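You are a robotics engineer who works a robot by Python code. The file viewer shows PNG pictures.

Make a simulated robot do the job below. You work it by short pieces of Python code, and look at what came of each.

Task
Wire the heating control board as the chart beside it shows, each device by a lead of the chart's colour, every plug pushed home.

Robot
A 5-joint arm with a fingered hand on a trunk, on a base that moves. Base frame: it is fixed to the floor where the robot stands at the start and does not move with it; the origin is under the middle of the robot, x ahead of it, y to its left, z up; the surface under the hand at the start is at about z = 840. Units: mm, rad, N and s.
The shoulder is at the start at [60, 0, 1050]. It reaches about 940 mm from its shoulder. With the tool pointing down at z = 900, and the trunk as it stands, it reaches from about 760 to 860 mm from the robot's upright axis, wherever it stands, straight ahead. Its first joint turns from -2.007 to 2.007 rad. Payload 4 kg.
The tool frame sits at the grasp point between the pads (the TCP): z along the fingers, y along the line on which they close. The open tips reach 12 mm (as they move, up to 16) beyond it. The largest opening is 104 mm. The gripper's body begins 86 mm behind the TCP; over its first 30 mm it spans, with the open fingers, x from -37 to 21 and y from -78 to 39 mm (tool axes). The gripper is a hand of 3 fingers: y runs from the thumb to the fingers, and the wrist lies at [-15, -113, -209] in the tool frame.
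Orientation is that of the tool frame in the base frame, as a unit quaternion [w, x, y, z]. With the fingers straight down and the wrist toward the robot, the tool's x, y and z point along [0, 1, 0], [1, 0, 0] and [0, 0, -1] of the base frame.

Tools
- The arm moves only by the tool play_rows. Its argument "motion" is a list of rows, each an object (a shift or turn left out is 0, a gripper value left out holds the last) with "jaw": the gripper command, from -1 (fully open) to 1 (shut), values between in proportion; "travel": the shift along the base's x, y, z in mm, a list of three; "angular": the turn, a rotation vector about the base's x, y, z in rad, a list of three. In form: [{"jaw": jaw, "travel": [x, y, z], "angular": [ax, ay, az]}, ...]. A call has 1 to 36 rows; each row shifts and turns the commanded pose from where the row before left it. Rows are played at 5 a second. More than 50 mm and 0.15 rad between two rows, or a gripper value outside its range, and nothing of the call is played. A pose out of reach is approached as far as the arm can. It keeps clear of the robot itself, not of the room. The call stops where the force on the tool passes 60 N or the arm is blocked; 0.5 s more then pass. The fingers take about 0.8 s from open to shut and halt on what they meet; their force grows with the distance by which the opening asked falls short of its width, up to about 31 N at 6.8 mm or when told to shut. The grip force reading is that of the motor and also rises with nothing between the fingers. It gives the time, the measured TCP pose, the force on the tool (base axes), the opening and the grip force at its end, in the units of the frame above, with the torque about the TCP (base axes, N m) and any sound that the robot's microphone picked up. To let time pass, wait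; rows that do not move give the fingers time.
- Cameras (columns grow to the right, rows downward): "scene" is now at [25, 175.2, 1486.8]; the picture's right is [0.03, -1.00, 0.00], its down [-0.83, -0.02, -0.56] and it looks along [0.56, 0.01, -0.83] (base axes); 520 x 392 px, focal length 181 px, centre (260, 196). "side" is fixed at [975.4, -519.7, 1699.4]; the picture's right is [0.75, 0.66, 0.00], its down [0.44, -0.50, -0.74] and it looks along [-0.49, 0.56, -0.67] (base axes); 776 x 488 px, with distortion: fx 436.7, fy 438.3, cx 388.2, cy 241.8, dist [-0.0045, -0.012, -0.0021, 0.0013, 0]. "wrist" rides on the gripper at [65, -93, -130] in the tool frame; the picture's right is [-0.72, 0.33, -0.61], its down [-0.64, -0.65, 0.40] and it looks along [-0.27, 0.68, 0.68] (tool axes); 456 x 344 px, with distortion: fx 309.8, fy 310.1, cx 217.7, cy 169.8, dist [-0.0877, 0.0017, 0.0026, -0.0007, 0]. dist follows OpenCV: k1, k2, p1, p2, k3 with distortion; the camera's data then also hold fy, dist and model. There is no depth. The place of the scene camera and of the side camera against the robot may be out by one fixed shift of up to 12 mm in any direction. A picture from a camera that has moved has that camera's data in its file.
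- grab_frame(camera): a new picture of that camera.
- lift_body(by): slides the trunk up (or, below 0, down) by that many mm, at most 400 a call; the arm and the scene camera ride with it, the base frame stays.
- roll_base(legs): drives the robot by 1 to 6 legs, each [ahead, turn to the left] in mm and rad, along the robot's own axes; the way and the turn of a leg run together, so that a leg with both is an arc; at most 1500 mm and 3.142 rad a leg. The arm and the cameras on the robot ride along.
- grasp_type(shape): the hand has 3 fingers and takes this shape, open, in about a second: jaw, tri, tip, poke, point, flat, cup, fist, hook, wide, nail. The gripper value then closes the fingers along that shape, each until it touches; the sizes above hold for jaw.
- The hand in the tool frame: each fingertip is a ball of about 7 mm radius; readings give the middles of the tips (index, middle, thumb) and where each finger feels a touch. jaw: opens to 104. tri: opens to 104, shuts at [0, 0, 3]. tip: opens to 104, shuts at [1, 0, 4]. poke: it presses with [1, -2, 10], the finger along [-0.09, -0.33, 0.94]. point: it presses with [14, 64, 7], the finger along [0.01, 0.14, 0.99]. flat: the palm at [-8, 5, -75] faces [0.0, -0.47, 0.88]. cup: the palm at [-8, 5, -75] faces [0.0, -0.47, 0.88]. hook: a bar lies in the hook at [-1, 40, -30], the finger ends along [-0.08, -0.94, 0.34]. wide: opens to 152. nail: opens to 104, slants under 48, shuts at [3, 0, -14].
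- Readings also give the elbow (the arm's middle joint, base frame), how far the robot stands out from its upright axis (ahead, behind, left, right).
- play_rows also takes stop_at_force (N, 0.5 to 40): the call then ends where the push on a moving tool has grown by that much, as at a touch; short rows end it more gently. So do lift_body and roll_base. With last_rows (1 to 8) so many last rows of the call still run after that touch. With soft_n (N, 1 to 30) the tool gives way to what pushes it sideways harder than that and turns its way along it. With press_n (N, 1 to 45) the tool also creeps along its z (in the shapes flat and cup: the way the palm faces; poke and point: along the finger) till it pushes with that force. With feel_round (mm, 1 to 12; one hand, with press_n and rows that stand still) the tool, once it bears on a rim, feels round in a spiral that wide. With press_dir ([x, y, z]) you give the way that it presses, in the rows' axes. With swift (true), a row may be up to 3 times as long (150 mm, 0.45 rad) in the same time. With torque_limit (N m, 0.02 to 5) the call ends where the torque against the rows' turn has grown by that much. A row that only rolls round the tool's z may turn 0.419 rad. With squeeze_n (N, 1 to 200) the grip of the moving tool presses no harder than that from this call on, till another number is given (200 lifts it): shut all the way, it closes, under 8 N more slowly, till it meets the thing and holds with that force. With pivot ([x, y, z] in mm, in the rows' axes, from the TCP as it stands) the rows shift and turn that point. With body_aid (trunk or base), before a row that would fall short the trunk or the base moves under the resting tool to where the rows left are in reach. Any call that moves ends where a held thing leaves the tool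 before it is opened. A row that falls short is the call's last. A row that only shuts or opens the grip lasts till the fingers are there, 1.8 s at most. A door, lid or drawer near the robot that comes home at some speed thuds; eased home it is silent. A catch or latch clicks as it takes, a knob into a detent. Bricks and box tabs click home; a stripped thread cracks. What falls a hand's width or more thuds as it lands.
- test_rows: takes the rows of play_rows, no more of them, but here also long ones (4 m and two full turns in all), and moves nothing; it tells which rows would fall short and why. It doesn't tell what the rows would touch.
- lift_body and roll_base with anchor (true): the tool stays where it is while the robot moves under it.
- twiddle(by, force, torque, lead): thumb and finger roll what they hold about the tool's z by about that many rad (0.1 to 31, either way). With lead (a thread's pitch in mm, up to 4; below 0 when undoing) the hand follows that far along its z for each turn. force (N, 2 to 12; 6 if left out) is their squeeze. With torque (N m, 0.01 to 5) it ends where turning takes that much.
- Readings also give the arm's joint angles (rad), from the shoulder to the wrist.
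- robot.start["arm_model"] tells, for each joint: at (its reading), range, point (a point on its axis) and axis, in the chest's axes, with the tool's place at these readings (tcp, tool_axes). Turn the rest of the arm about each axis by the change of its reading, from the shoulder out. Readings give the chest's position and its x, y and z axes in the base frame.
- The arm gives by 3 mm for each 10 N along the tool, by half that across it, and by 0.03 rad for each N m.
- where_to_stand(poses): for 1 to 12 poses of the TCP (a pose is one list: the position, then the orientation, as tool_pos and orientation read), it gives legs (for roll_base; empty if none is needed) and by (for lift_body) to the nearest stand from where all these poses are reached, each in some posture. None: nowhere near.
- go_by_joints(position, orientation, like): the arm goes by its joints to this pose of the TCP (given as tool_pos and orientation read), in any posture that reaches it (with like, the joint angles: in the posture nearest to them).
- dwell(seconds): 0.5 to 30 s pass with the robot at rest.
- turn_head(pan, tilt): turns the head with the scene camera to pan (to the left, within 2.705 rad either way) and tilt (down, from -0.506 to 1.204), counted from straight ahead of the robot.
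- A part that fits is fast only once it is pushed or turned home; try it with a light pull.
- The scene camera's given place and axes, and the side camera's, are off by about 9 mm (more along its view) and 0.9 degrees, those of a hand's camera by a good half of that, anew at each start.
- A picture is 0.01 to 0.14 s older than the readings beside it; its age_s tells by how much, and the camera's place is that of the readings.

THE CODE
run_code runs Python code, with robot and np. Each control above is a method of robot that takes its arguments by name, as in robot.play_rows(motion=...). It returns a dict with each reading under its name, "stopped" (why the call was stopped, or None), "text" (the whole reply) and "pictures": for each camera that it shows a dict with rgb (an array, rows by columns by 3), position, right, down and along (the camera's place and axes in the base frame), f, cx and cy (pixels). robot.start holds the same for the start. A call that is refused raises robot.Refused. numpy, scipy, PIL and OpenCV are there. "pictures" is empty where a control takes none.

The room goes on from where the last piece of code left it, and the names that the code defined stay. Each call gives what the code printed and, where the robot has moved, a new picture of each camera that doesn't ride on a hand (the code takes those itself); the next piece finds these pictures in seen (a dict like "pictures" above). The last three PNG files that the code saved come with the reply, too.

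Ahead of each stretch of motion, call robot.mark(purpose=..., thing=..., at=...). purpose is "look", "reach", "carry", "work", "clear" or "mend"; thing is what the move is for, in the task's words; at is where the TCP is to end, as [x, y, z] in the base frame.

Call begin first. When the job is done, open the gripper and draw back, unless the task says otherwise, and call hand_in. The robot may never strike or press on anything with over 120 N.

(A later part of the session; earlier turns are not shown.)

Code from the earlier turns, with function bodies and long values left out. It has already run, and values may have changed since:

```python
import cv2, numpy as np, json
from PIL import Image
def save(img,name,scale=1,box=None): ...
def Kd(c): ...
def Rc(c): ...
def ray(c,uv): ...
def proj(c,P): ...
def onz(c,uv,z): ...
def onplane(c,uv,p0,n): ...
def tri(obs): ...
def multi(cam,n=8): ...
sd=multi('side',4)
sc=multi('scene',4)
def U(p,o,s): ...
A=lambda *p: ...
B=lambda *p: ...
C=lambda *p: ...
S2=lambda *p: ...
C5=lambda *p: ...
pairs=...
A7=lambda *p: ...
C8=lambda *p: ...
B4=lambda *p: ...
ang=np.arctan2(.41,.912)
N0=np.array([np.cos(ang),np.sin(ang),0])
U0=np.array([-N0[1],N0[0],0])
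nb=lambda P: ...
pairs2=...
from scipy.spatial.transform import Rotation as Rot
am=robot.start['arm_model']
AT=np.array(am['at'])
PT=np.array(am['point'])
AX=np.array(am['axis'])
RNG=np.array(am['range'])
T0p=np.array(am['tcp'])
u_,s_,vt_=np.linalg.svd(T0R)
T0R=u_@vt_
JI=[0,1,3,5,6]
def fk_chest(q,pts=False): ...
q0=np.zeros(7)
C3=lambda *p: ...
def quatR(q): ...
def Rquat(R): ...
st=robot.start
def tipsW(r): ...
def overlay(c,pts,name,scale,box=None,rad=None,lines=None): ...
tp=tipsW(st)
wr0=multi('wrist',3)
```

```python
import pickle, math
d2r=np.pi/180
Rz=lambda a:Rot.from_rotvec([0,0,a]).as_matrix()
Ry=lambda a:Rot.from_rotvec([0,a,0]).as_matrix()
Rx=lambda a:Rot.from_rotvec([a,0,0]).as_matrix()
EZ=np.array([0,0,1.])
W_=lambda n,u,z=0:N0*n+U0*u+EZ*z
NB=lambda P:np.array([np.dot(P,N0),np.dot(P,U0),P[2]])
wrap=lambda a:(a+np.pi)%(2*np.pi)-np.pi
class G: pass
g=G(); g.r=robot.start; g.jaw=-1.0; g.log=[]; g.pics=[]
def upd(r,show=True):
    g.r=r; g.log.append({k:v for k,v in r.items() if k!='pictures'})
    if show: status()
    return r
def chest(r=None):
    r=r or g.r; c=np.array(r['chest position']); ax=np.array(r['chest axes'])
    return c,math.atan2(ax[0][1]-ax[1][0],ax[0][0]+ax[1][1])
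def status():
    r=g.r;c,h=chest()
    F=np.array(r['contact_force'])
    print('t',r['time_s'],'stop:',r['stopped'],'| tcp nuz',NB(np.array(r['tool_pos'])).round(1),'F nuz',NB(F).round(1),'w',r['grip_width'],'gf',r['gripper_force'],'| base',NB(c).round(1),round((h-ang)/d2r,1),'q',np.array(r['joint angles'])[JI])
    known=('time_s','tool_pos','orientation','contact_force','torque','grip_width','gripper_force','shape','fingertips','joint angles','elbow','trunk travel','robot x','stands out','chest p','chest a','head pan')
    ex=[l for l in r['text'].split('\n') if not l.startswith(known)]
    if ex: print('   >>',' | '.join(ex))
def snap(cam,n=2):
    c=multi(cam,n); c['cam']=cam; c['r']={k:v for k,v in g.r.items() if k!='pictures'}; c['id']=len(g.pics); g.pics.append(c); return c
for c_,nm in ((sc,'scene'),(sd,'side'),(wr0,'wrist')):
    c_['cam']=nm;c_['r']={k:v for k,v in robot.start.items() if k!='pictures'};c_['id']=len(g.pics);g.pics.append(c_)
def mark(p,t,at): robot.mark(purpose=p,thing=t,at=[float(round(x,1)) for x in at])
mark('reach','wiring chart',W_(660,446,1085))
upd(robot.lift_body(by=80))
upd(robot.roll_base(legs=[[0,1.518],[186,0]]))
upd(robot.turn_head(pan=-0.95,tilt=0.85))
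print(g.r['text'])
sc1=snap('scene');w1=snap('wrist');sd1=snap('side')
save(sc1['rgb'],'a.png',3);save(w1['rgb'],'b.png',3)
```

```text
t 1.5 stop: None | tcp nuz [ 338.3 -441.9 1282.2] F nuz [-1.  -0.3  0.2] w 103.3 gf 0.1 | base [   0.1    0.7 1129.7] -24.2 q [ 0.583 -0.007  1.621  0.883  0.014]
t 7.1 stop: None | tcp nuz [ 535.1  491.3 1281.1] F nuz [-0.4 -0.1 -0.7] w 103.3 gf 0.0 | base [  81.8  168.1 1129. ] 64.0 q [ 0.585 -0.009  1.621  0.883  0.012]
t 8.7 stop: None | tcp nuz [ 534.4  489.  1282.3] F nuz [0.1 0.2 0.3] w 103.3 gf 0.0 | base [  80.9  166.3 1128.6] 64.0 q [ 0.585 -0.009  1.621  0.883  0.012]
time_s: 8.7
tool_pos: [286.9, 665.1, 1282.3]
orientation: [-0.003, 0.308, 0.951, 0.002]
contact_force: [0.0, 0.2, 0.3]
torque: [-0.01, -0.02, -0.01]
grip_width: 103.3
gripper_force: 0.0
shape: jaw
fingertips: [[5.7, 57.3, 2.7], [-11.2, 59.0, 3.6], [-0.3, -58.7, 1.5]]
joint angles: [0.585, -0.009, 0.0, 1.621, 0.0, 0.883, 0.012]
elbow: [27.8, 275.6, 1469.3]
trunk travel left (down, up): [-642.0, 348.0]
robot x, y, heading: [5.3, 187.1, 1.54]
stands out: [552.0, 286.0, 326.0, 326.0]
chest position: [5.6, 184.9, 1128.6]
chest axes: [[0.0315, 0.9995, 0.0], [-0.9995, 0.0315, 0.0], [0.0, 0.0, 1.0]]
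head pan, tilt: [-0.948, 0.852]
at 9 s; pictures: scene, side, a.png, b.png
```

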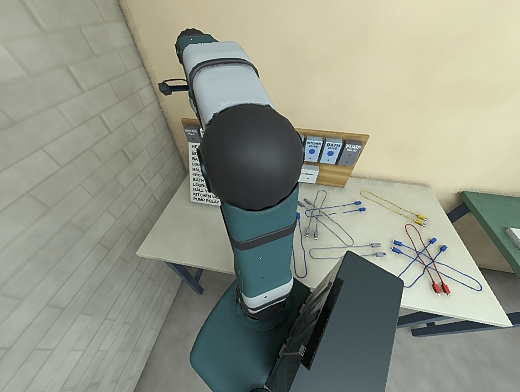

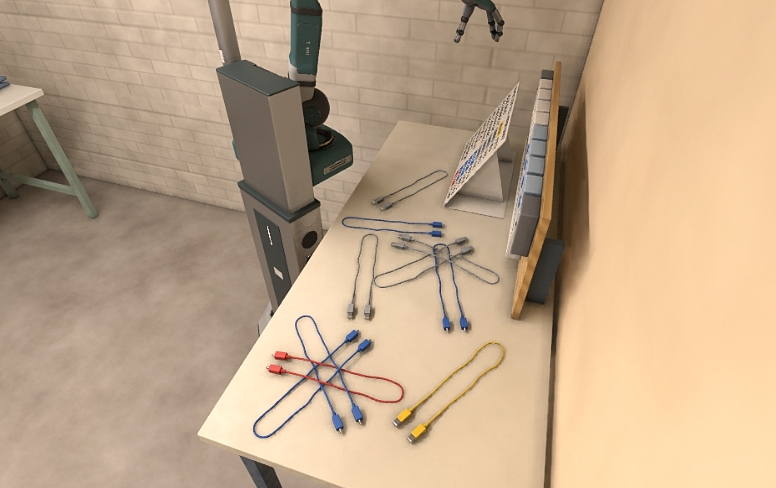

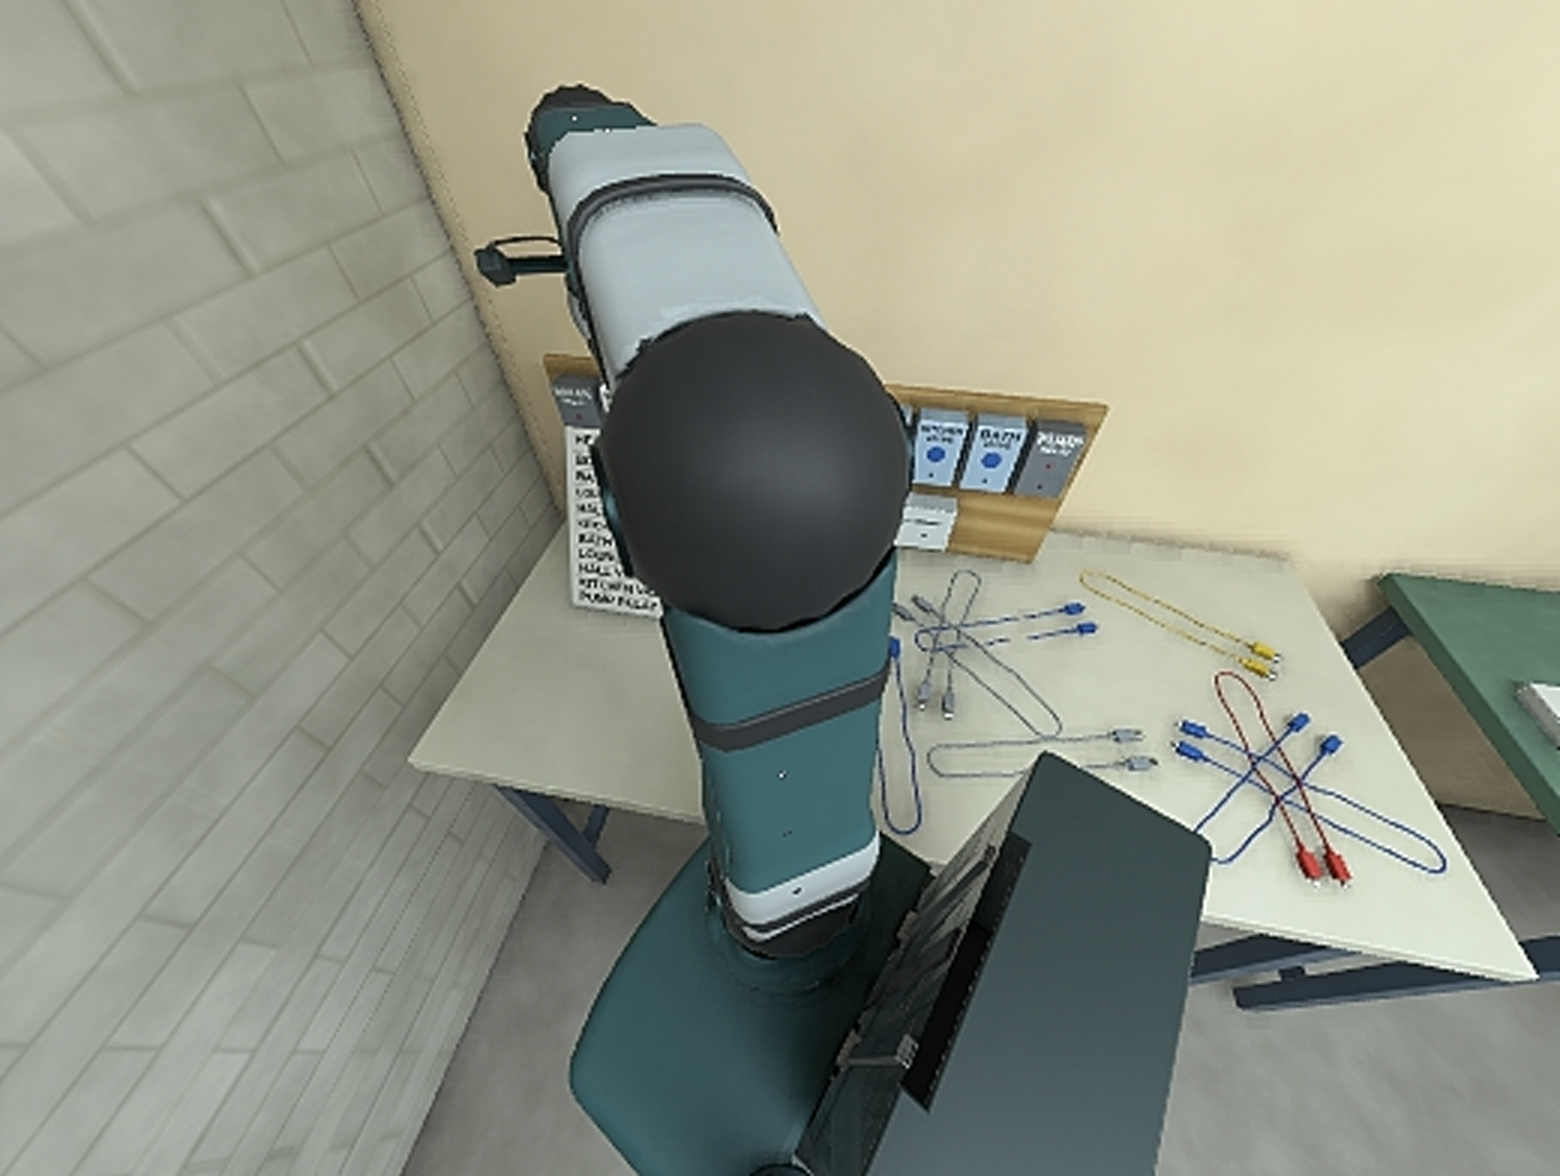

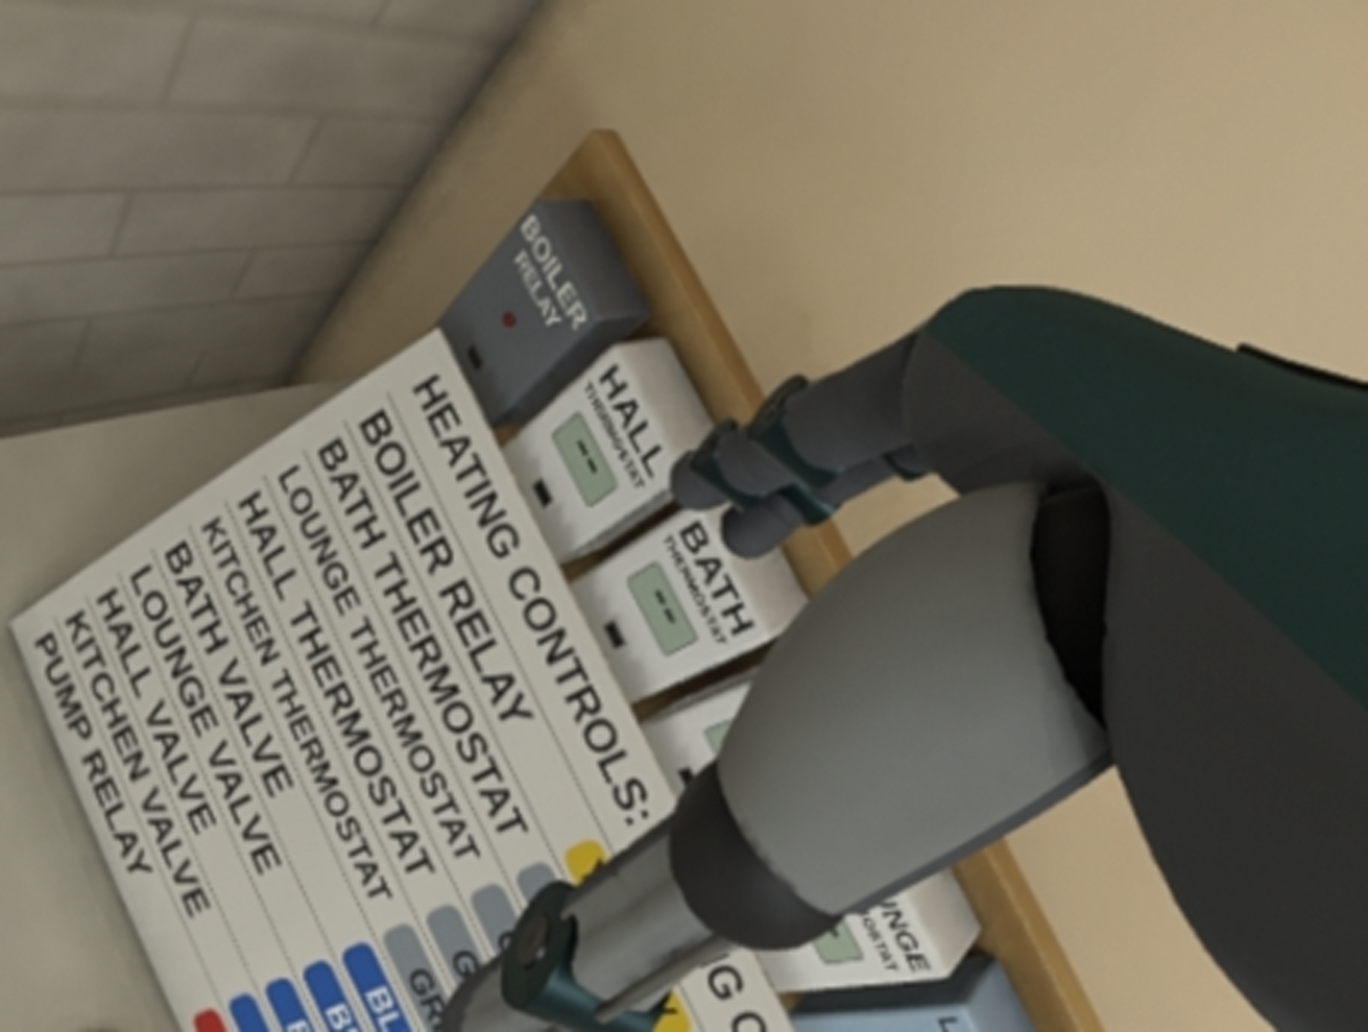

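```python
from scipy.optimize import least_squares
W3=lambda *p:U(p,(0,0),3)
OBS={}
def ob(name,c,uv): OBS.setdefault(name,[]).append((c['id'],np.array(uv,float)))
for k,(a,b) in {**{k:v for k,v in pairs.items() if len(k)<=3},**pairs2}.items():
    if k in('boilerTRf','chBL'): continue
    ob(k,sd,a);ob(k,sc,b)
ob('chBL',sc,C8(648,1192))
ob('chTL',w1,W3(441,330));ob('chBL',w1,W3(10,627));ob('hallTLf',w1,W3(617,343))
ob('chTL',sc1,W3(568,428));ob('chBL',sc1,W3(572,607));ob('boardTR',sc1,W3(1107,407));ob('boardBR',sc1,W3(1032,563));ob('hubBR',sc1,W3(946,549))
for k,p in {'y1':(1257,668),'y2':(1263,651),'r1':(1308,863),'r2':(1338,864),'bA1':(1190,750),'bA2':(1194,729),'bB1':(1330,745),'bB2':(1298,721),'bC1':(1086,628),'bC2':(1072,609),'gB1':(1138,764),'gB2':(1124,735)}.items(): ob(k,sc1,W3(*p))
for k,p in {'y1':(40,420),'y2':(62,355),'bB2':(147,567),'bB1':(223,601),'r2':(222,992)}.items(): ob(k,wr0,W3(*p))
ob('tabFR',sd,S2(397,870));ob('tabFR',sc,C3(1252,610));ob('tabFR',sc1,W3(1536,975))
ob('tabFL',sd,S2(797,242));ob('tabFL',sc,C3(54,1120));ob('tabFL',sc1,W3(409,763))
KNOWN=[(sd['id'],tp[0],U((484,530),(230,240),12)),(sd['id'],tp[1],U((350,563),(230,240),12)),(sc['id'],tp[0],U((338,450),(400,70),12)),(sc['id'],tp[2],U((286,702),(400,70),12)),
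 (wr0['id'],tp[0],W3(698,482)),(wr0['id'],tp[1],W3(748,530)),(wr0['id'],tp[2],W3(492,1020))]
CAL={k:np.zeros(6) for k in('scene','side','wrist')}
def corr(c,cal=None):
    x=(cal or CAL)[c['cam']]; R=Rc(c); d=dict(c)
    d['position']=c['position']+R.T@x[:3]; R2=Rot.from_rotvec(x[3:]*1e-3).as_matrix()@R
    d['right'],d['down'],d['along']=R2; return d
def ba():
    names=[k for k in OBS if len(OBS[k])>1]
    x0=np.concatenate([CAL['scene'],CAL['side'],CAL['wrist']]+[tri([(g.pics[i],uv) for i,uv in OBS[k]])[0] for k in names])
    def f(x):
        cal={'scene':x[:6],'side':x[6:12],'wrist':x[12:18]};cs={};res=[]
        gc=lambda i:cs.setdefault(i,None) or cs.__setitem__(i,corr(g.pics[i],cal)) or cs[i]
        for j,k in enumerate(names):
            for i,uv in OBS[k]: res+=list((proj(gc(i),x[18+3*j:21+3*j])[0]-uv)/0.6)
        for i,P,uv in KNOWN: res+=list((proj(gc(i),P)[0]-uv)/0.7)
        res+=list(x[:18]/np.array([6,6,8,9,9,9]*2+[3,3,4,5,5,5]))
        return np.array(res)
    s=least_squares(f,x0,loss='soft_l1')
    CAL.update({'scene':s.x[:6],'side':s.x[6:12],'wrist':s.x[12:18]})
    print(CAL,np.sqrt(np.mean(s.fun**2)))
    return {k:s.x[18+3*j:21+3*j] for j,k in enumerate(names)}
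PTS=ba()
for k,P in PTS.items(): print(k,NB(P).round(1),[ (i,(proj(corr(g.pics[i]),P)[0]-uv).round(1)) for i,uv in OBS[k]])
```

```text
{'scene': array([ 0.653,  0.319, -1.589,  0.791,  0.853,  3.393]), 'side': array([ 2.837, -2.587,  1.838,  5.397, -4.549, -0.943]), 'wrist': array([ 0.234,  0.367,  1.661,  1.061,  3.991, -0.223])} 0.46975955120719004
y1 [ 588.1 -460.7  848.6] [(1, array([-0.3,  0.1])), (0, array([0.4, 0.1])), (3, array([-0.2, -0.1])), (2, array([-0.2, -0.2]))]
y2 [ 624.7 -482.7  848.1] [(1, array([ 0.1, -0.1])), (0, array([0.5, 0.5])), (3, array([-0.4, -0. ])), (2, array([ 0.1, -0.1]))]
r1 [ 287.7 -408.7  851.4] [(1, array([ 0.5, -0. ])), (0, array([0.2, 0.6])), (3, array([0.3, 0. ]))]
r2 [ 291.9 -442.9  851.4] [(1, array([0.9, 0. ])), (0, array([ 0.2, -0.1])), (3, array([-0.1,  0.2])), (2, array([0.2, 0.2]))]
bA1 [ 421.3 -309.9  850.5] [(1, array([-0.1,  0. ])), (0, array([ 0.2, -0.2])), (3, array([-0.4, -0.1]))]
bA2 [ 457.8 -326.6  851.6] [(1, array([-0.3,  0.1])), (0, array([-0.2, -0.1])), (3, array([-0.1, -0.4]))]
bB1 [ 466.9 -514.4  849.6] [(1, array([0.3, 0. ])), (0, array([-0.1,  0.3])), (3, array([ 0.3, -0.5])), (2, array([0.1, 0.3]))]
bB2 [ 496.3 -484.6  849.6] [(1, array([-0.1, -0. ])), (0, array([-0.2,  0.4])), (3, array([0.4, 0.2])), (2, array([-0.1, -0.2]))]
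bC1 [ 624.9 -209.8  848.5] [(1, array([-0.1,  0.1])), (0, array([-0.4, -0. ])), (3, array([ 0.1, -0.1]))]
bC2 [ 665.  -194.6  848.2] [(1, array([-0.1,  0. ])), (0, array([-0.3,  0.1])), (3, array([ 0.2, -0.2]))]
bD1 [526.4 147.6 846.9] [(1, array([-0.1,  0. ])), (0, array([-0.1, -0.1]))]
bD2 [533.1 105.3 848. ] [(1, array([-0.,  0.])), (0, array([-0., -0.]))]
gA1 [319.3 212.6 848.8] [(1, array([-0.4,  0.2])), (0, array([-0.4, -0.3]))]
gA2 [355.2 191.3 848.6] [(1, array([-0.6,  0.2])), (0, array([-0.6, -0.4]))]
gB1 [ 388.3 -235.5  850.4] [(1, array([-0.,  0.])), (0, array([-0.3,  0.5])), (3, array([ 0.4, -0.3]))]
gB2 [ 429.6 -225.3  850.1] [(1, array([ 0., -0.])), (0, array([-0. ,  0.1])), (3, array([ 0.1, -0. ]))]
gC1 [452.4  56.2 854.8] [(1, array([ 0.3, -0.1])), (0, array([0.3, 0.3]))]
gC2 [444.7  19.7 851. ] [(1, array([ 0.1, -0. ])), (0, array([0.1, 0.1]))]
gD1 [607.1  94.4 849.8] [(1, array([ 0., -0.])), (0, array([0., 0.]))]
gD2 [629.5  57.6 850.7] [(1, array([-0.2,  0.1])), (0, array([-0.3, -0.3]))]
chTR [ 674.6  244.1 1102.6] [(1, array([-0.2,  0.2])), (0, array([-0.2, -0.2]))]
chTL [ 679.4  663.7 1102. ] [(1, array([ 0.1, -0.2])), (0, array([0.2, 0. ])), (4, array([-0.1,  0. ])), (3, array([-0. , -0.3]))]
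chBR [525.4 246.1 846.1] [(1, array([-0.2,  0.2])), (0, array([-0.3, -0.2]))]
chbaseR [715.  246.5 838.9] [(1, array([-0.3,  0.3])), (0, array([-0.5, -0.5]))]
hallTLf [ 744.1  626.8 1134.8] [(1, array([ 0.5, -0.2])), (0, array([-0.2,  0.1])), (4, array([-0.1,  0.3]))]
loungeV_TLf [ 739.5  288.4 1135.9] [(1, array([ 0.1, -0.1])), (0, array([0.1, 0.1]))]
pumpTRfront [ 734.6 -115.9 1135.9] [(1, array([ 0.3, -0.3])), (0, array([0.6, 0.6]))]
pumpBRfront [ 736.5 -113.2 1021.3] [(1, array([-0.1,  0.1])), (0, array([-0.2, -0.2]))]
hubBR [736.8  27.8 883.1] [(1, array([ 0., -0.])), (0, array([ 0.1, -0.2])), (3, array([-0.1,  0.3]))]
boardBR [ 775.1 -142.3  841. ] [(1, array([-0.1,  0.1])), (0, array([-0.1, -0.1])), (3, array([-0.1, -0.2]))]
boardTR [ 777.1 -142.4 1157.6] [(1, array([ 0.2, -0.2])), (0, array([-0.1,  0.1])), (3, array([0.3, 1. ]))]
chBL [526.3 661.7 846.4] [(0, array([0.1, 0.4])), (4, array([-0.1, -0.1])), (3, array([ 0.9, -0.9]))]
tabFR [ 210.1 -616.2  839.7] [(1, array([0., 0.])), (0, array([0. , 0.2])), (3, array([ 0. , -0.1]))]
tabFL [224.1 781.8 833.4] [(1, array([0.2, 0. ])), (0, array([0.1, 0.7])), (3, array([ 0.3, -1.2]))]
at 9 s; pictures: none, as the robot has not moved
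```

```python
P00,R00=fk_chest(np.zeros(7))
R00=np.array([[0,-.7986,.6018],[1,0,0],[0,.6018,.7986]]);u_,s_,vt_=np.linalg.svd(R00);R00=u_@vt_
WT=np.array([-15.08,-113.53,-209.21]); AXT=R00.T@EZ
L1=math.hypot(37.425,339.3);L2=math.hypot(37.4,354.55);O1=math.atan2(37.425,339.3);O2=math.atan2(-37.4,354.55)
def shoulder(ch=None):
    c,h=ch or chest(); return c+60*np.array([math.cos(h),math.sin(h),0])
def pose_gr(p,gam,q7,ch=None):
    S=shoulder(ch); Rl=Ry(gam)@Rz(q7)@R00; d=-(Rl@WT); v=p-S
    al=math.atan2(v[1],v[0])-math.asin(np.clip(d[1]/math.hypot(v[0],v[1]),-1,1))
    return Rz(al)@Rl
def gr_of(p,R,ch=None):
    S=shoulder(ch);Wp=p+R@WT;al=math.atan2(Wp[1]-S[1],Wp[0]-S[0]);Rl=Rz(-al)@R@R00.T
    a=Rl[:,2];gam=math.atan2(a[0],a[2])%(2*np.pi);M=Ry(-gam)@Rl
    return gam,math.atan2(M[1,0],M[0,0]),math.asin(a[1])
def joints(p,R,ch=None):
    c,h=ch or chest();S=shoulder(ch);Wp=p+R@WT;al=math.atan2(Wp[1]-S[1],Wp[0]-S[0]);gam,q7,err=gr_of(p,R,ch)
    r=math.hypot(*(Wp-S)[:2]);z=Wp[2]-S[2];D=math.hypot(r,z)
    ce=(D*D-L1*L1-L2*L2)/(2*L1*L2)
    if abs(ce)>1: return None,D
    e=math.acos(ce);a1=math.atan2(r,z)-math.atan2(L2*math.sin(e),L1+L2*math.cos(e))
    q2=a1-O1;q4=a1+e-O2-q2
    return np.array([-wrap(al-h),q2,q4,gam-q2-q4,q7]),D
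def feas(p,R,ch=None,m=0.04,Dmax=682):
    q,D=joints(p,R,ch)
    return q is not None and D<Dmax and all(RNG[j][0]+m<q[i]<RNG[j][1]-m for i,j in enumerate(JI))
def cur(): return np.array(g.r['tool_pos'],float),quatR(g.r['orientation'])
print(joints(*cur()),g.r['joint angles'],gr_of(*cur()))
def dense(wps,rad=40,ch=None,start=None):
    # wps: (p,gam,q7,jaw); corners rounded
    p,R=start or cur();gam,q7,_=gr_of(p,R,ch)
    X=[np.r_[p,gam*300,q7*300,g.jaw*60]]+[np.r_[w[0],w[1]*300,w[2]*300,w[3]*60] for w in wps]
    out=[X[0]];rads=rad if hasattr(rad,'__len__') else [rad]*len(X)
    for i in range(1,len(X)):
        if i<len(X)-1:
            a,b=X[i-1]-X[i],X[i+1]-X[i];la,lb=np.linalg.norm(a)+1e-9,np.linalg.norm(b)+1e-9
            r=min(rads[i-1],la*.5,lb*.5);A_,B_=X[i]+a/la*r,X[i]+b/lb*r
            out+=list(np.linspace(out[-1],A_,30)[1:])
            out+=[(1-t)**2*A_+2*t*(1-t)*X[i]+t*t*B_ for t in np.linspace(0,1,14)[1:]]
        else: out+=list(np.linspace(out[-1],X[i],30)[1:])
    return np.array(out)
def mkrows(wps,v=40,w=0.13,rad=40,ch=None,start=None,vend=8,ramp=10,nmin=1):
    X=dense(wps,rad,ch,start)
    Rs=Rot.from_matrix([pose_gr(x[:3],x[3]/300,x[4]/300,ch) for x in X])
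    ds=np.maximum(np.linalg.norm(np.diff(X[:,:3],axis=0),axis=1),(Rs[1:]*Rs[:-1].inv()).magnitude()*v/w)
    ds=np.maximum(ds,np.abs(np.diff(X[:,5]))/60*v/0.5)+1e-6
    s=np.r_[0,np.cumsum(ds)];sm=(s[1:]+s[:-1])/2
    vel=np.minimum(v,np.minimum(np.sqrt(14**2+2*ramp*1.5*sm),np.sqrt(vend**2+2*ramp*(s[-1]-sm))))
    t=np.r_[0,np.cumsum(ds/vel)];n=max(nmin,int(np.ceil(t[-1])))
    Y=np.array([[np.interp(k*t[-1]/n,t,X[:,j]) for j in range(6)] for k in range(1,n+1)])
    p,R=start or cur();rows=[];poses=[]
    for y in Y:
        R2=pose_gr(y[:3],y[3]/300,y[4]/300,ch)
        rows.append({'jaw':float(np.clip(y[5]/60,-1,1)),'travel':[float(x) for x in y[:3]-p],'angular':[float(x) for x in Rot.from_matrix(R2@R.T).as_rotvec()]})
        p,R=y[:3],R2;poses.append((p,R))
    return rows,poses
def play(rows,poses=None,show=True,**kw):
    for i in range(0,len(rows),36):
        r=robot.play_rows(motion=rows[i:i+36],**kw);upd(r,False)
        if r['stopped']: break
    js=[x['jaw'] for x in rows if 'jaw' in x]
    if js: g.jaw=js[-1]
    if show:
        status()
        if poses:
            p,R=cur();print('   err nuz',NB(p-poses[-1][0]).round(1),'rot',NB(Rot.from_matrix(R@poses[-1][1].T).as_rotvec()/d2r).round(2))
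    return r
def go(wps,v=40,w=0.13,rad=40,vend=8,**kw):
    rows,poses=mkrows(wps,v,w,rad,vend=vend)
    bad=[i for i,(p,R) in enumerate(poses) if not feas(p,R,m=0.01,Dmax=690)]
    if bad: raise Exception('infeasible rows %s of %d %s'%(bad,len(rows),joints(*poses[bad[0]])))
    return play(rows,poses,**kw)
def jaw_of(wd): return 1-2*wd/104.
from scipy.optimize import brentq
mcard=W_(math.cos(30.5*d2r),-0.01,-math.sin(30.5*d2r))
def chart_q7(p,gam,m): return brentq(lambda q:pose_gr(p,gam,q)[:,0]@m,-1.2,1.2)
pg=W_(667,454,1085);gam=np.pi-24*d2r;q7=chart_q7(pg,gam,mcard);Rg=pose_gr(pg,gam,q7)
print(q7,[NB(Rg[:,i]) for i in range(3)],joints(pg,Rg))
for pt in ([-37,39,-86],[21,39,-86],[-20,50,-45],[10,50,-45],[-37,39,-116],[65,-93,-130]): print(pt,NB(pg+Rg@pt))
ppre=pg+W_(14,0,40)
rows,poses=mkrows([(ppre+W_(-10,0,50),gam,q7,jaw_of(36)),(ppre,gam,q7,jaw_of(36))])
print(len(rows),robot.test_rows(motion=rows)['text'])
```

```text
(array([ 0.586, -0.008,  1.62 ,  0.882,  0.011]), 532.7412148805859) [0.585, -0.009, 0.0, 1.621, 0.0, 0.883, 0.012] (2.493822162653822, 0.01126906483002472, 0.0001797008589853564)
0.5155865876981417 [array([0.129, 0.971, 0.201]), array([ 0.961, -0.073, -0.267]), array([-0.245,  0.227, -0.943])] (array([0.772, 0.48 , 1.488, 0.754, 0.516]), 561.2545566273096)
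[-37, 39, -86] [ 720.744  395.683 1148.219]
[21, 39, -86] [ 728.249  452.006 1159.85 ]
[-20, 50, -45] [ 723.475  420.708 1110.044]
[10, 50, -45] [ 727.357  449.841 1116.061]
[-37, 39, -116] [ 728.09   388.864 1176.495]
[65, -93, -130] [ 617.88   494.353 1245.415]
9 every row is in reach
fingertips at the last pose, as now bent (base frame): [[484.0, 719.0, 1108.0], [489.0, 704.0, 1104.0], [380.0, 676.0, 1139.0]]
at 9 s; pictures: scene, side
```

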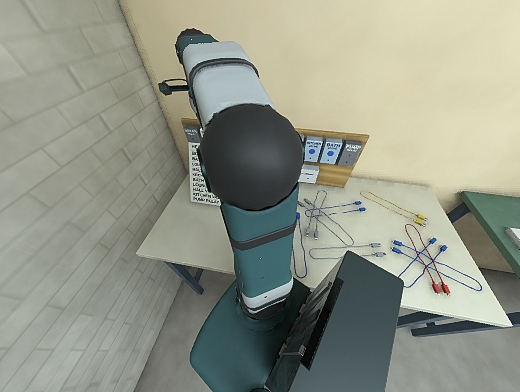

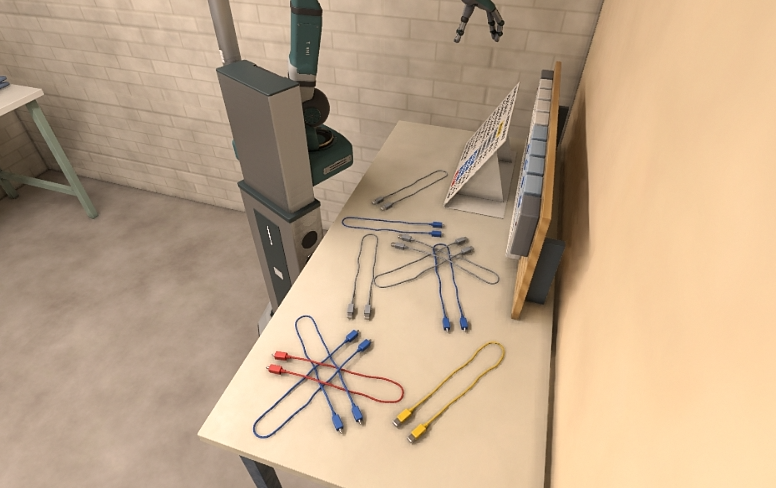

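```python
ppre=W_(672,454,1122)
mark('reach','wiring chart',pg)
go([(ppre+W_(-15,0,50),gam,q7,jaw_of(36)),(ppre,gam,q7,jaw_of(36))])
print(g.r['fingertips'],NB(tipsW(g.r)[0]),NB(tipsW(g.r)[2]))
w2=snap('wrist');sd2=snap('side')
overlay(corr(w2),tipsW(g.r),'a.png',3,None,7,[[PTS['chTL'],PTS['chTR']]])
overlay(corr(sd2),tipsW(g.r),'b.png',7,(440,0,600,160),7,[[PTS['chTL'],PTS['chTR']]])
```

```text
t 11.0 stop: None | tcp nuz [ 671.2  453.6 1122.7] F nuz [ 0.4 -0.2  0. ] w 33.5 gf 0.0 | base [  81.   166.3 1128.6] 64.0 q [0.773 0.468 1.398 0.86  0.517]
   >> joints allow a turn about the tool's z of: [0.0, 0.0]
   err nuz [-0.8 -0.4  0.7] rot [-0.07  0.37 -0.01]
[[5.9, 23.6, 3.9], [-11.5, 24.1, 3.6], [-0.3, -24.4, 3.4]] [ 693.639  458.388 1113.751] [ 646.907  455.907 1126.108]
at 11 s; pictures: scene, side, a.png, b.png
```

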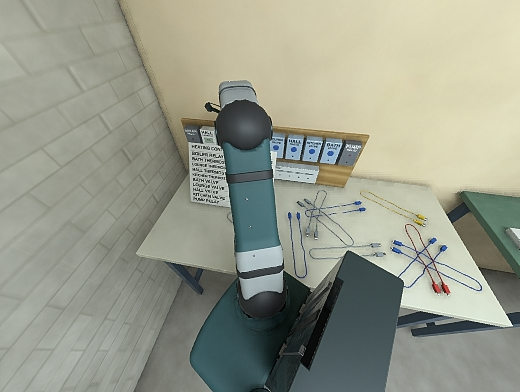

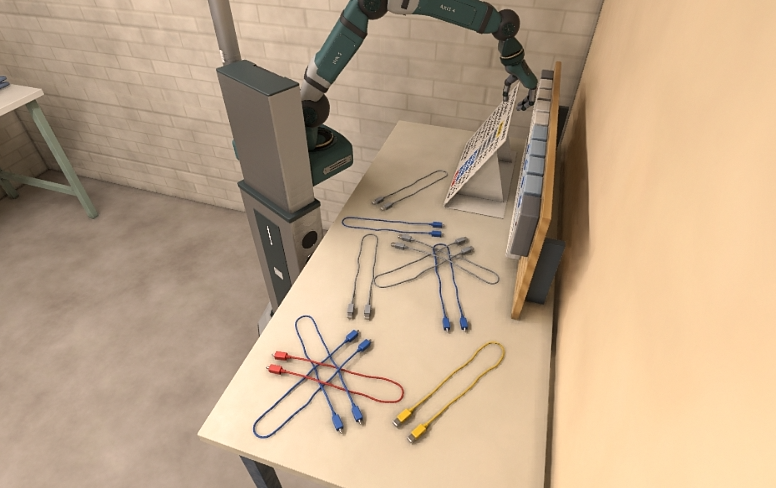

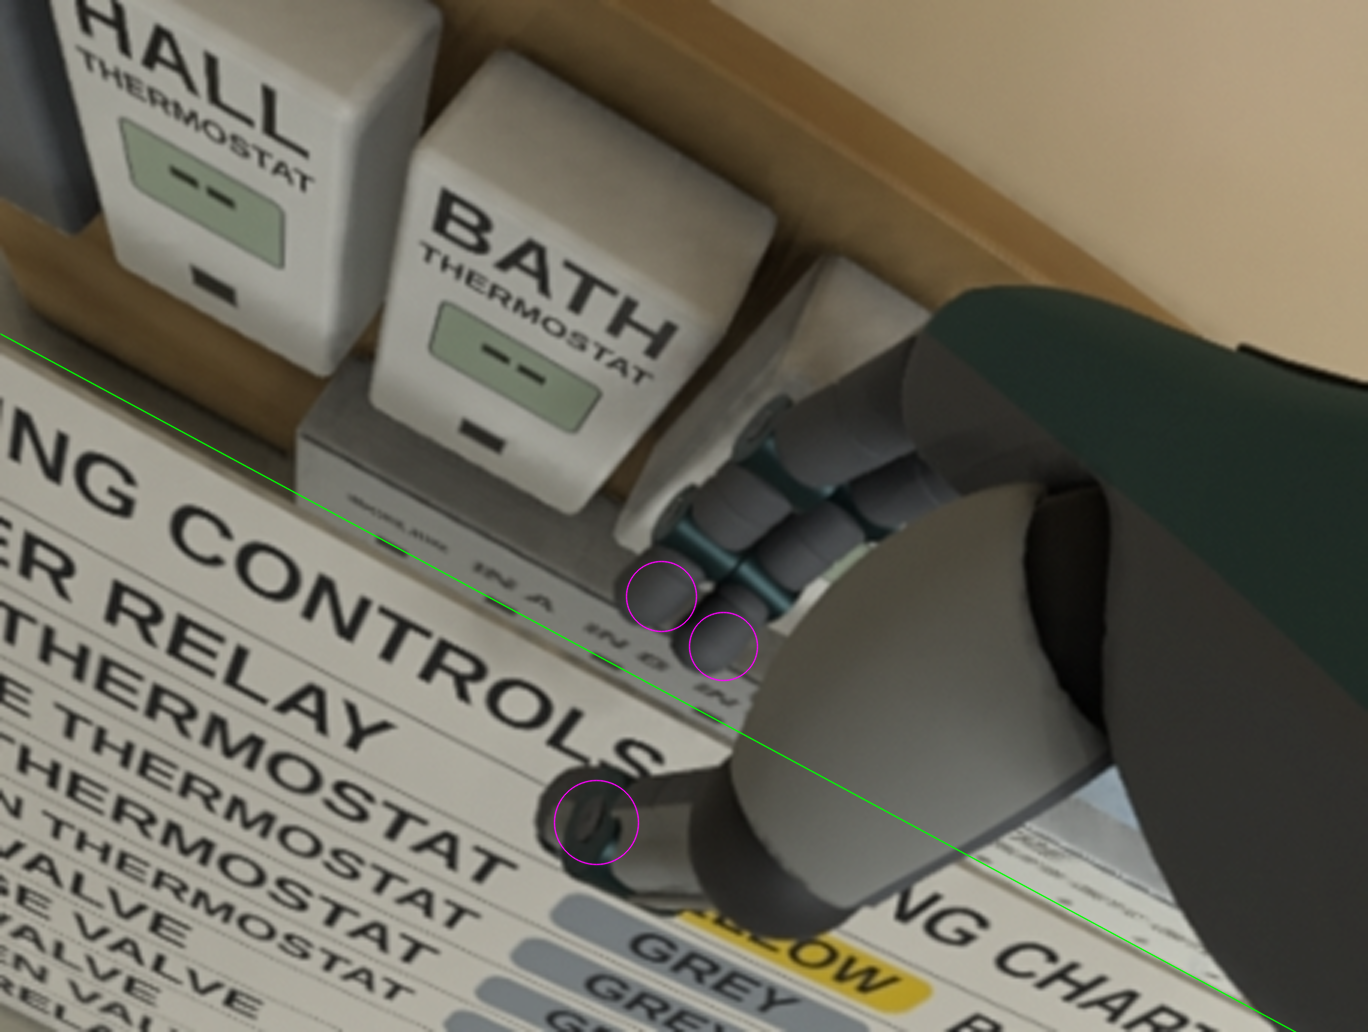

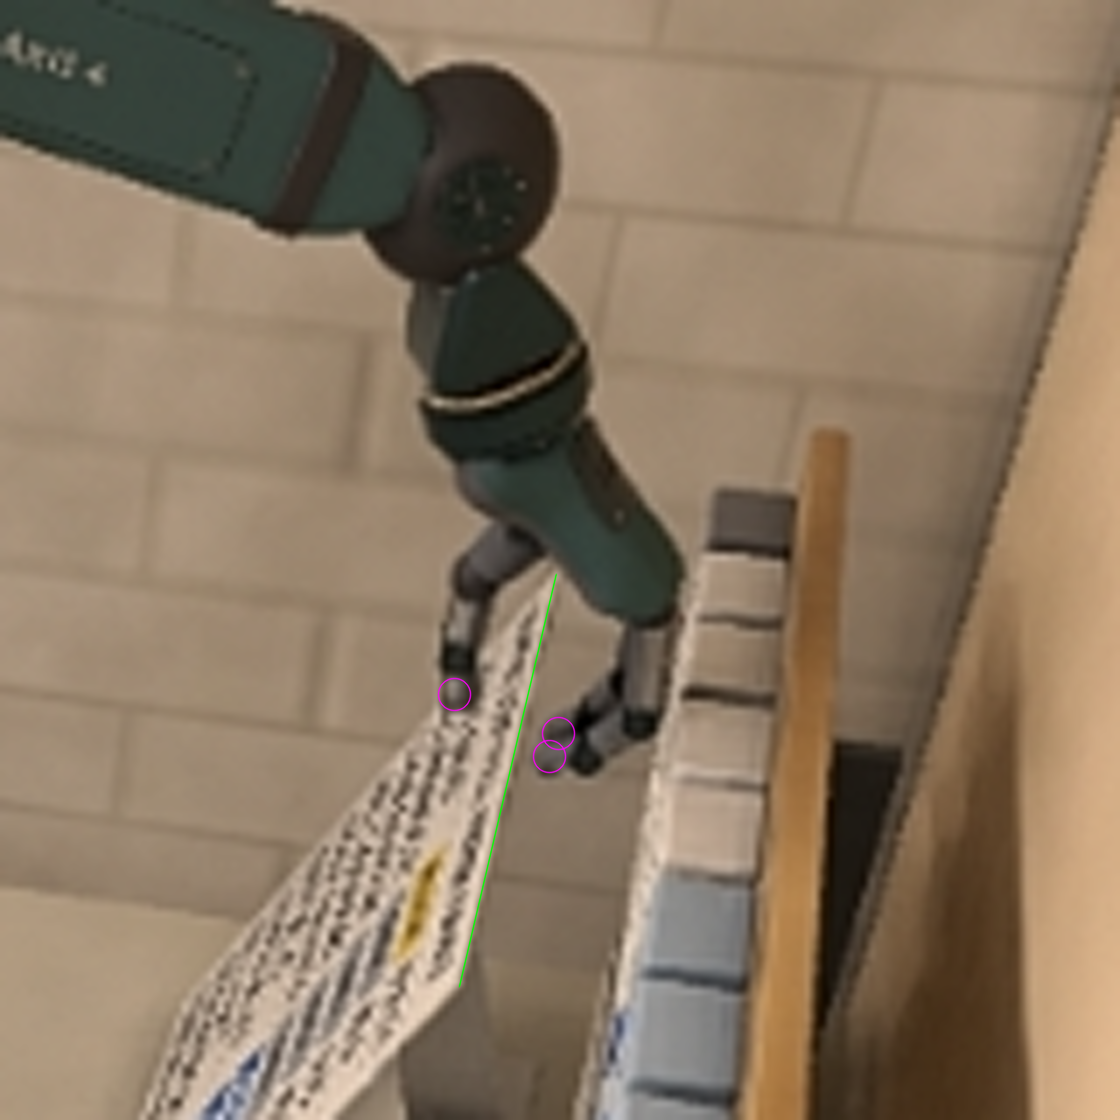

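```python
pg=W_(666.5,454,1082)
go([(W_(672,454,1100),gam,q7,jaw_of(30)),(pg,gam,q7,jaw_of(24))],v=12,stop_at_force=8)
if not g.r['stopped']:
    play([{'jaw':1}])
print(g.r['text'])
w3=snap('wrist');sd3=snap('side')
overlay(corr(w3),tipsW(g.r),'a.png',3,None,7,[[PTS['chTL'],PTS['chTR']]])
overlay(corr(sd3),tipsW(g.r),'b.png',7,(440,0,600,160),7,[[PTS['chTL'],PTS['chTR']]])
```

```text
t 13.0 stop: None | tcp nuz [ 666.8  455.4 1080.8] F nuz [ 0.1  0.3 -0.2] w 25.2 gf 0.0 | base [  81.   166.4 1128.6] 64.0 q [0.77  0.48  1.501 0.737 0.518]
   >> joints allow a turn about the tool's z of: [0.0, 0.0]
   err nuz [ 0.3  1.4 -1.2] rot [ 0.13 -0.22 -0.06]
t 14.5 stop: None | tcp nuz [ 666.6  455.5 1080.7] F nuz [-0.1 -0.4  0.4] w 1.2 gf 30.8 | base [  80.9  166.5 1128.6] 64.0 q [0.77  0.48  1.501 0.737 0.518]
   >> mean force: [-0.04, -0.14, 0.01] | touch: [[6.1, 1.5, 1.9], [-9.4, 0.2, 2.2], [0.5, -3.0, 2.0]] | joints allow a turn about the tool's z of: [0.0, 0.0]
time_s: 14.5
tool_pos: [421.2, 688.8, 1080.7]
orientation: [-0.162, 0.578, 0.799, -0.048]
contact_force: [0.1, -0.4, 0.4]
mean force: [-0.04, -0.14, 0.01]
torque: [0.01, 0.03, 0.02]
grip_width: 1.2
gripper_force: 30.8
shape: jaw
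fingertips: [[5.9, 4.9, 3.3], [-9.9, 5.2, 3.9], [-0.3, -7.4, 2.0]]
touch: [[6.1, 1.5, 1.9], [-9.4, 0.2, 2.2], [0.5, -3.0, 2.0]]
joint angles: [0.77, 0.48, 0.0, 1.501, 0.0, 0.737, 0.518]
elbow: [143.9, 379.3, 1412.3]
joints allow a turn about the tool's z of: [0.0, 0.0]
trunk travel left (down, up): [-642.0, 348.0]
robot x, y, heading: [5.3, 187.1, 1.54]
stands out: [543.0, 286.0, 326.0, 471.0]
chest position: [5.5, 185.0, 1128.6]
chest axes: [[0.0315, 0.9995, 0.0], [-0.9995, 0.0315, -0.0001], [-0.0001, 0.0, 1.0]]
head pan, tilt: [-0.948, 0.852]
at 15 s; pictures: scene, side, a.png, b.png
```

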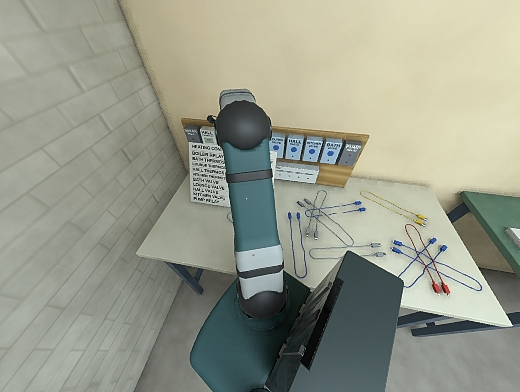

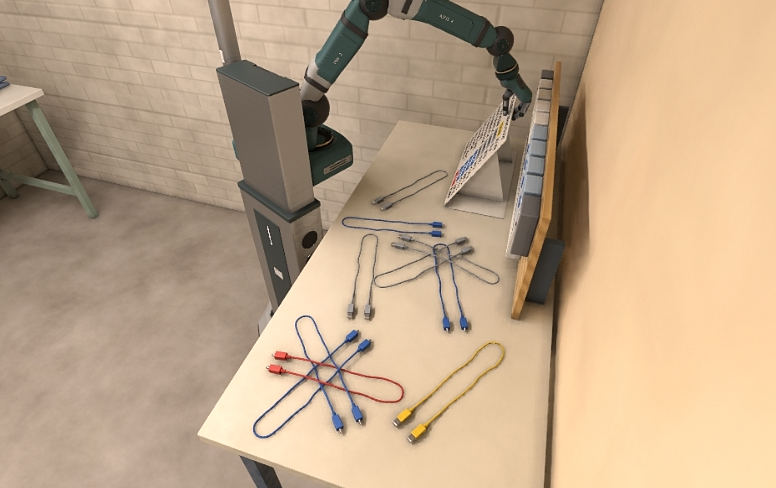

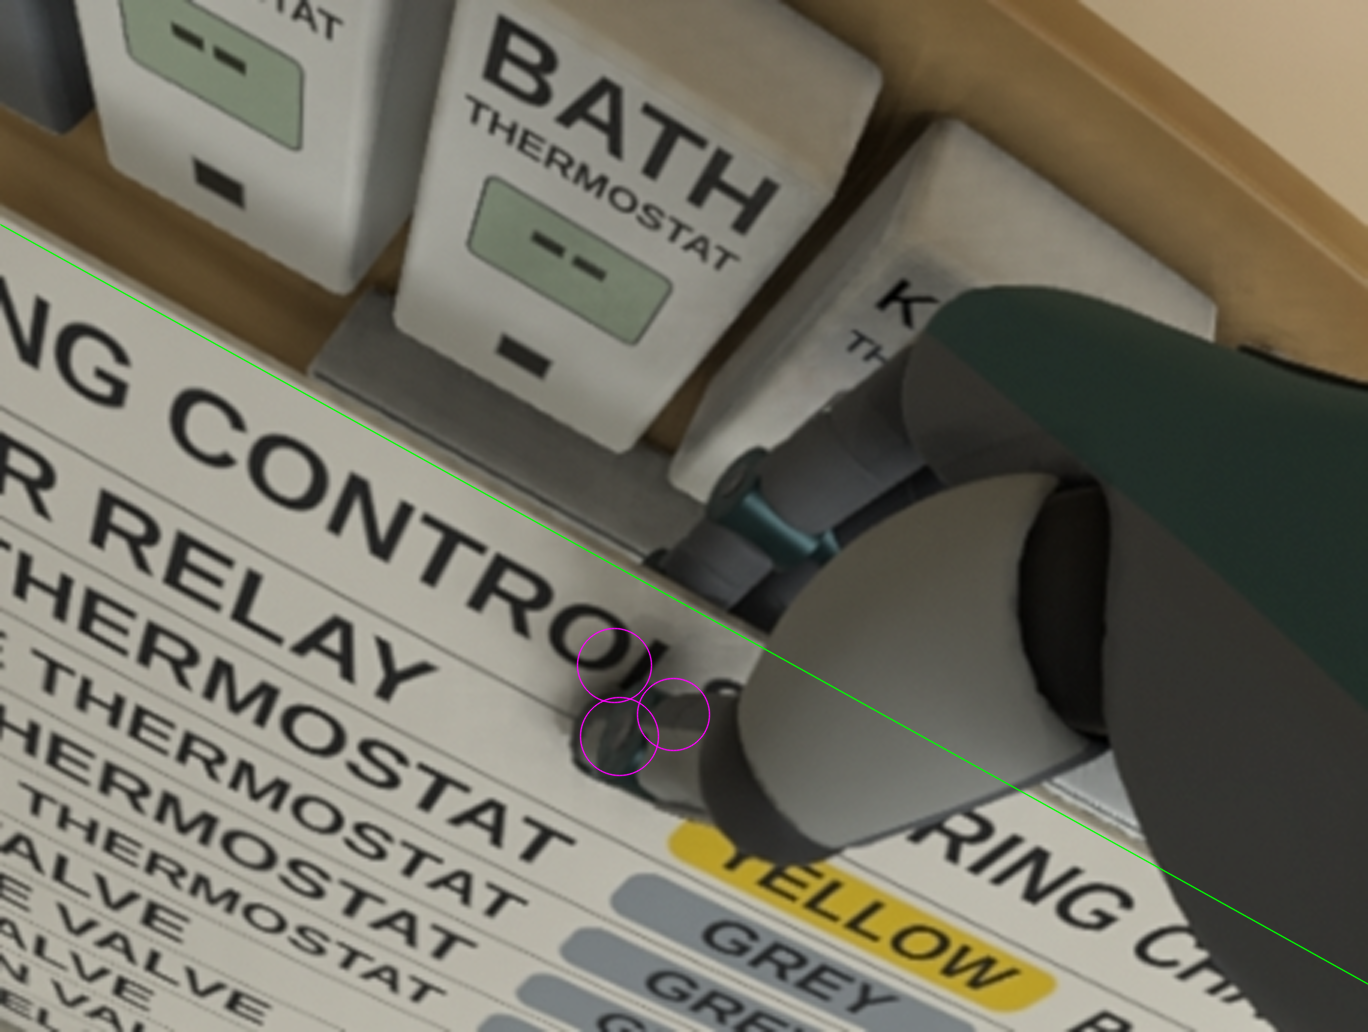

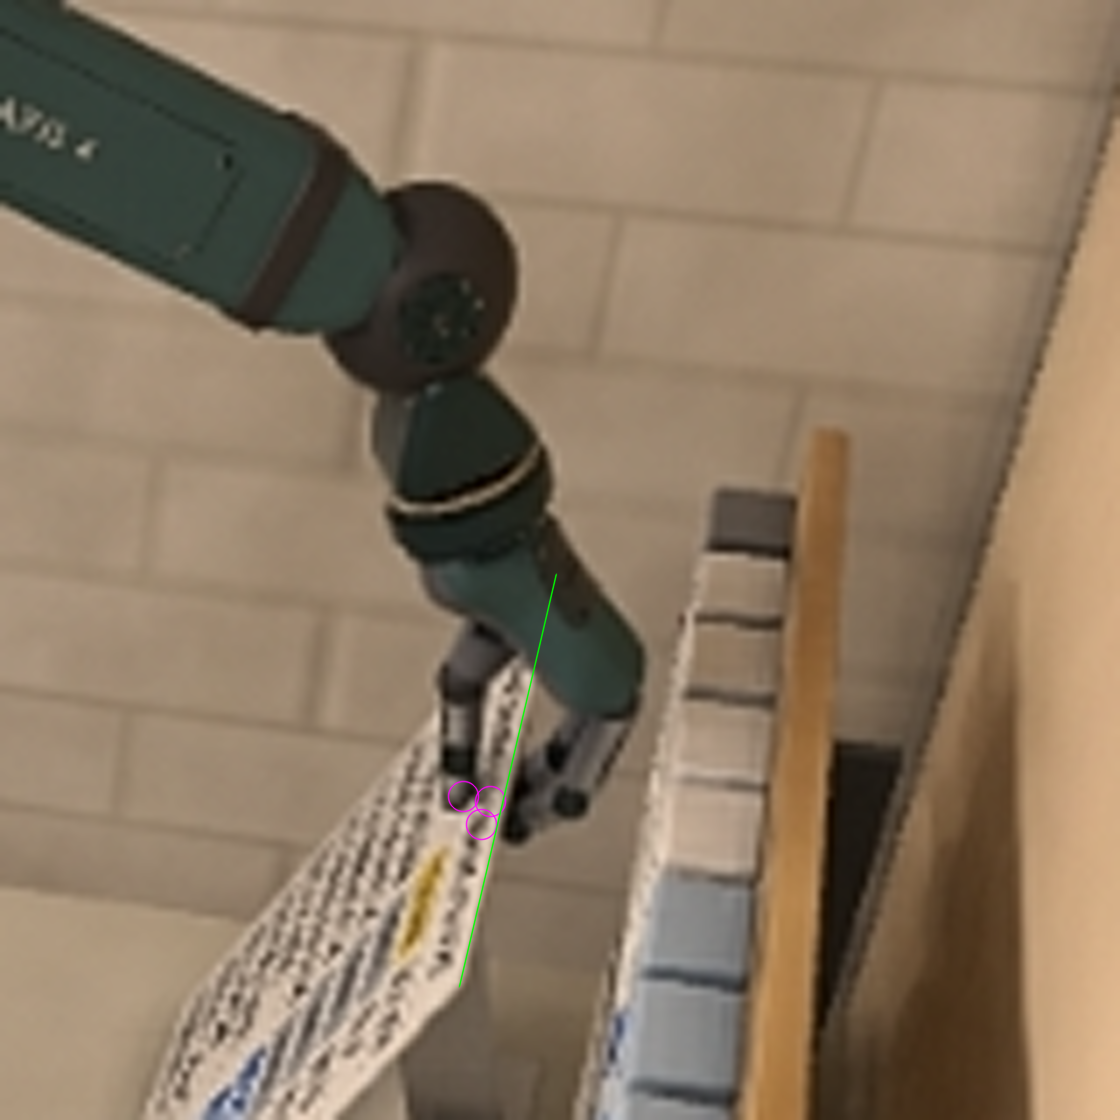

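```python
mark('carry','wiring chart',W_(420,725,1082))
p,R=cur()
go([(p+W_(-25,0,10),gam,q7,1)],v=6,stop_at_force=10)
print(g.r['text'])
w4=snap('wrist');sd4=snap('side')
overlay(corr(w4),tipsW(g.r),'a.png',2,None,7,[[PTS['chTL'],PTS['chTR']]])
overlay(corr(sd4),None,'b.png',6,(430,20,600,230),7,[[PTS['chTL'],PTS['chTR'],PTS['chBR'],PTS['chBL']],[PTS['chBR'],PTS['chbaseR']]])
```

```text
t 16.0 stop: None | tcp nuz [ 642.2  455.2 1091.7] F nuz [ 1.3 -0.5  0.7] w 0.0 gf 31.2 | base [  80.9  166.3 1128.6] 64.0 q [0.756 0.405 1.59  0.723 0.517]
   >> touch: [[6.0, 1.1, 2.1], [-9.1, 1.0, 2.5], [0.9, -2.2, 3.9]] | joints allow a turn about the tool's z of: [0.0, 0.0]
   err nuz [ 0.6 -0.3  1. ] rot [ 0.16 -0.37 -0.1 ]
time_s: 16.0
tool_pos: [399.1, 678.5, 1091.7]
orientation: [-0.161, 0.571, 0.803, -0.048]
contact_force: [1.4, 0.1, 0.7]
torque: [-0.01, -0.01, 0.01]
grip_width: 0.0
gripper_force: 31.2
shape: jaw
fingertips: [[5.9, 4.9, 3.3], [-8.7, 5.1, 4.3], [1.5, -6.9, 1.8]]
touch: [[6.0, 1.1, 2.1], [-9.1, 1.0, 2.5], [0.9, -2.2, 3.9]]
joint angles: [0.756, 0.405, 0.0, 1.59, 0.0, 0.723, 0.517]
elbow: [127.1, 366.7, 1427.2]
joints allow a turn about the tool's z of: [0.0, 0.0]
trunk travel left (down, up): [-642.0, 348.0]
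robot x, y, heading: [5.3, 187.2, 1.54]
stands out: [533.0, 286.0, 326.0, 449.0]
chest position: [5.6, 184.9, 1128.6]
chest axes: [[0.0316, 0.9995, 0.0001], [-0.9995, 0.0316, 0.0], [0.0, -0.0001, 1.0]]
head pan, tilt: [-0.948, 0.852]
at 16 s; pictures: scene, side, a.png, b.png
```

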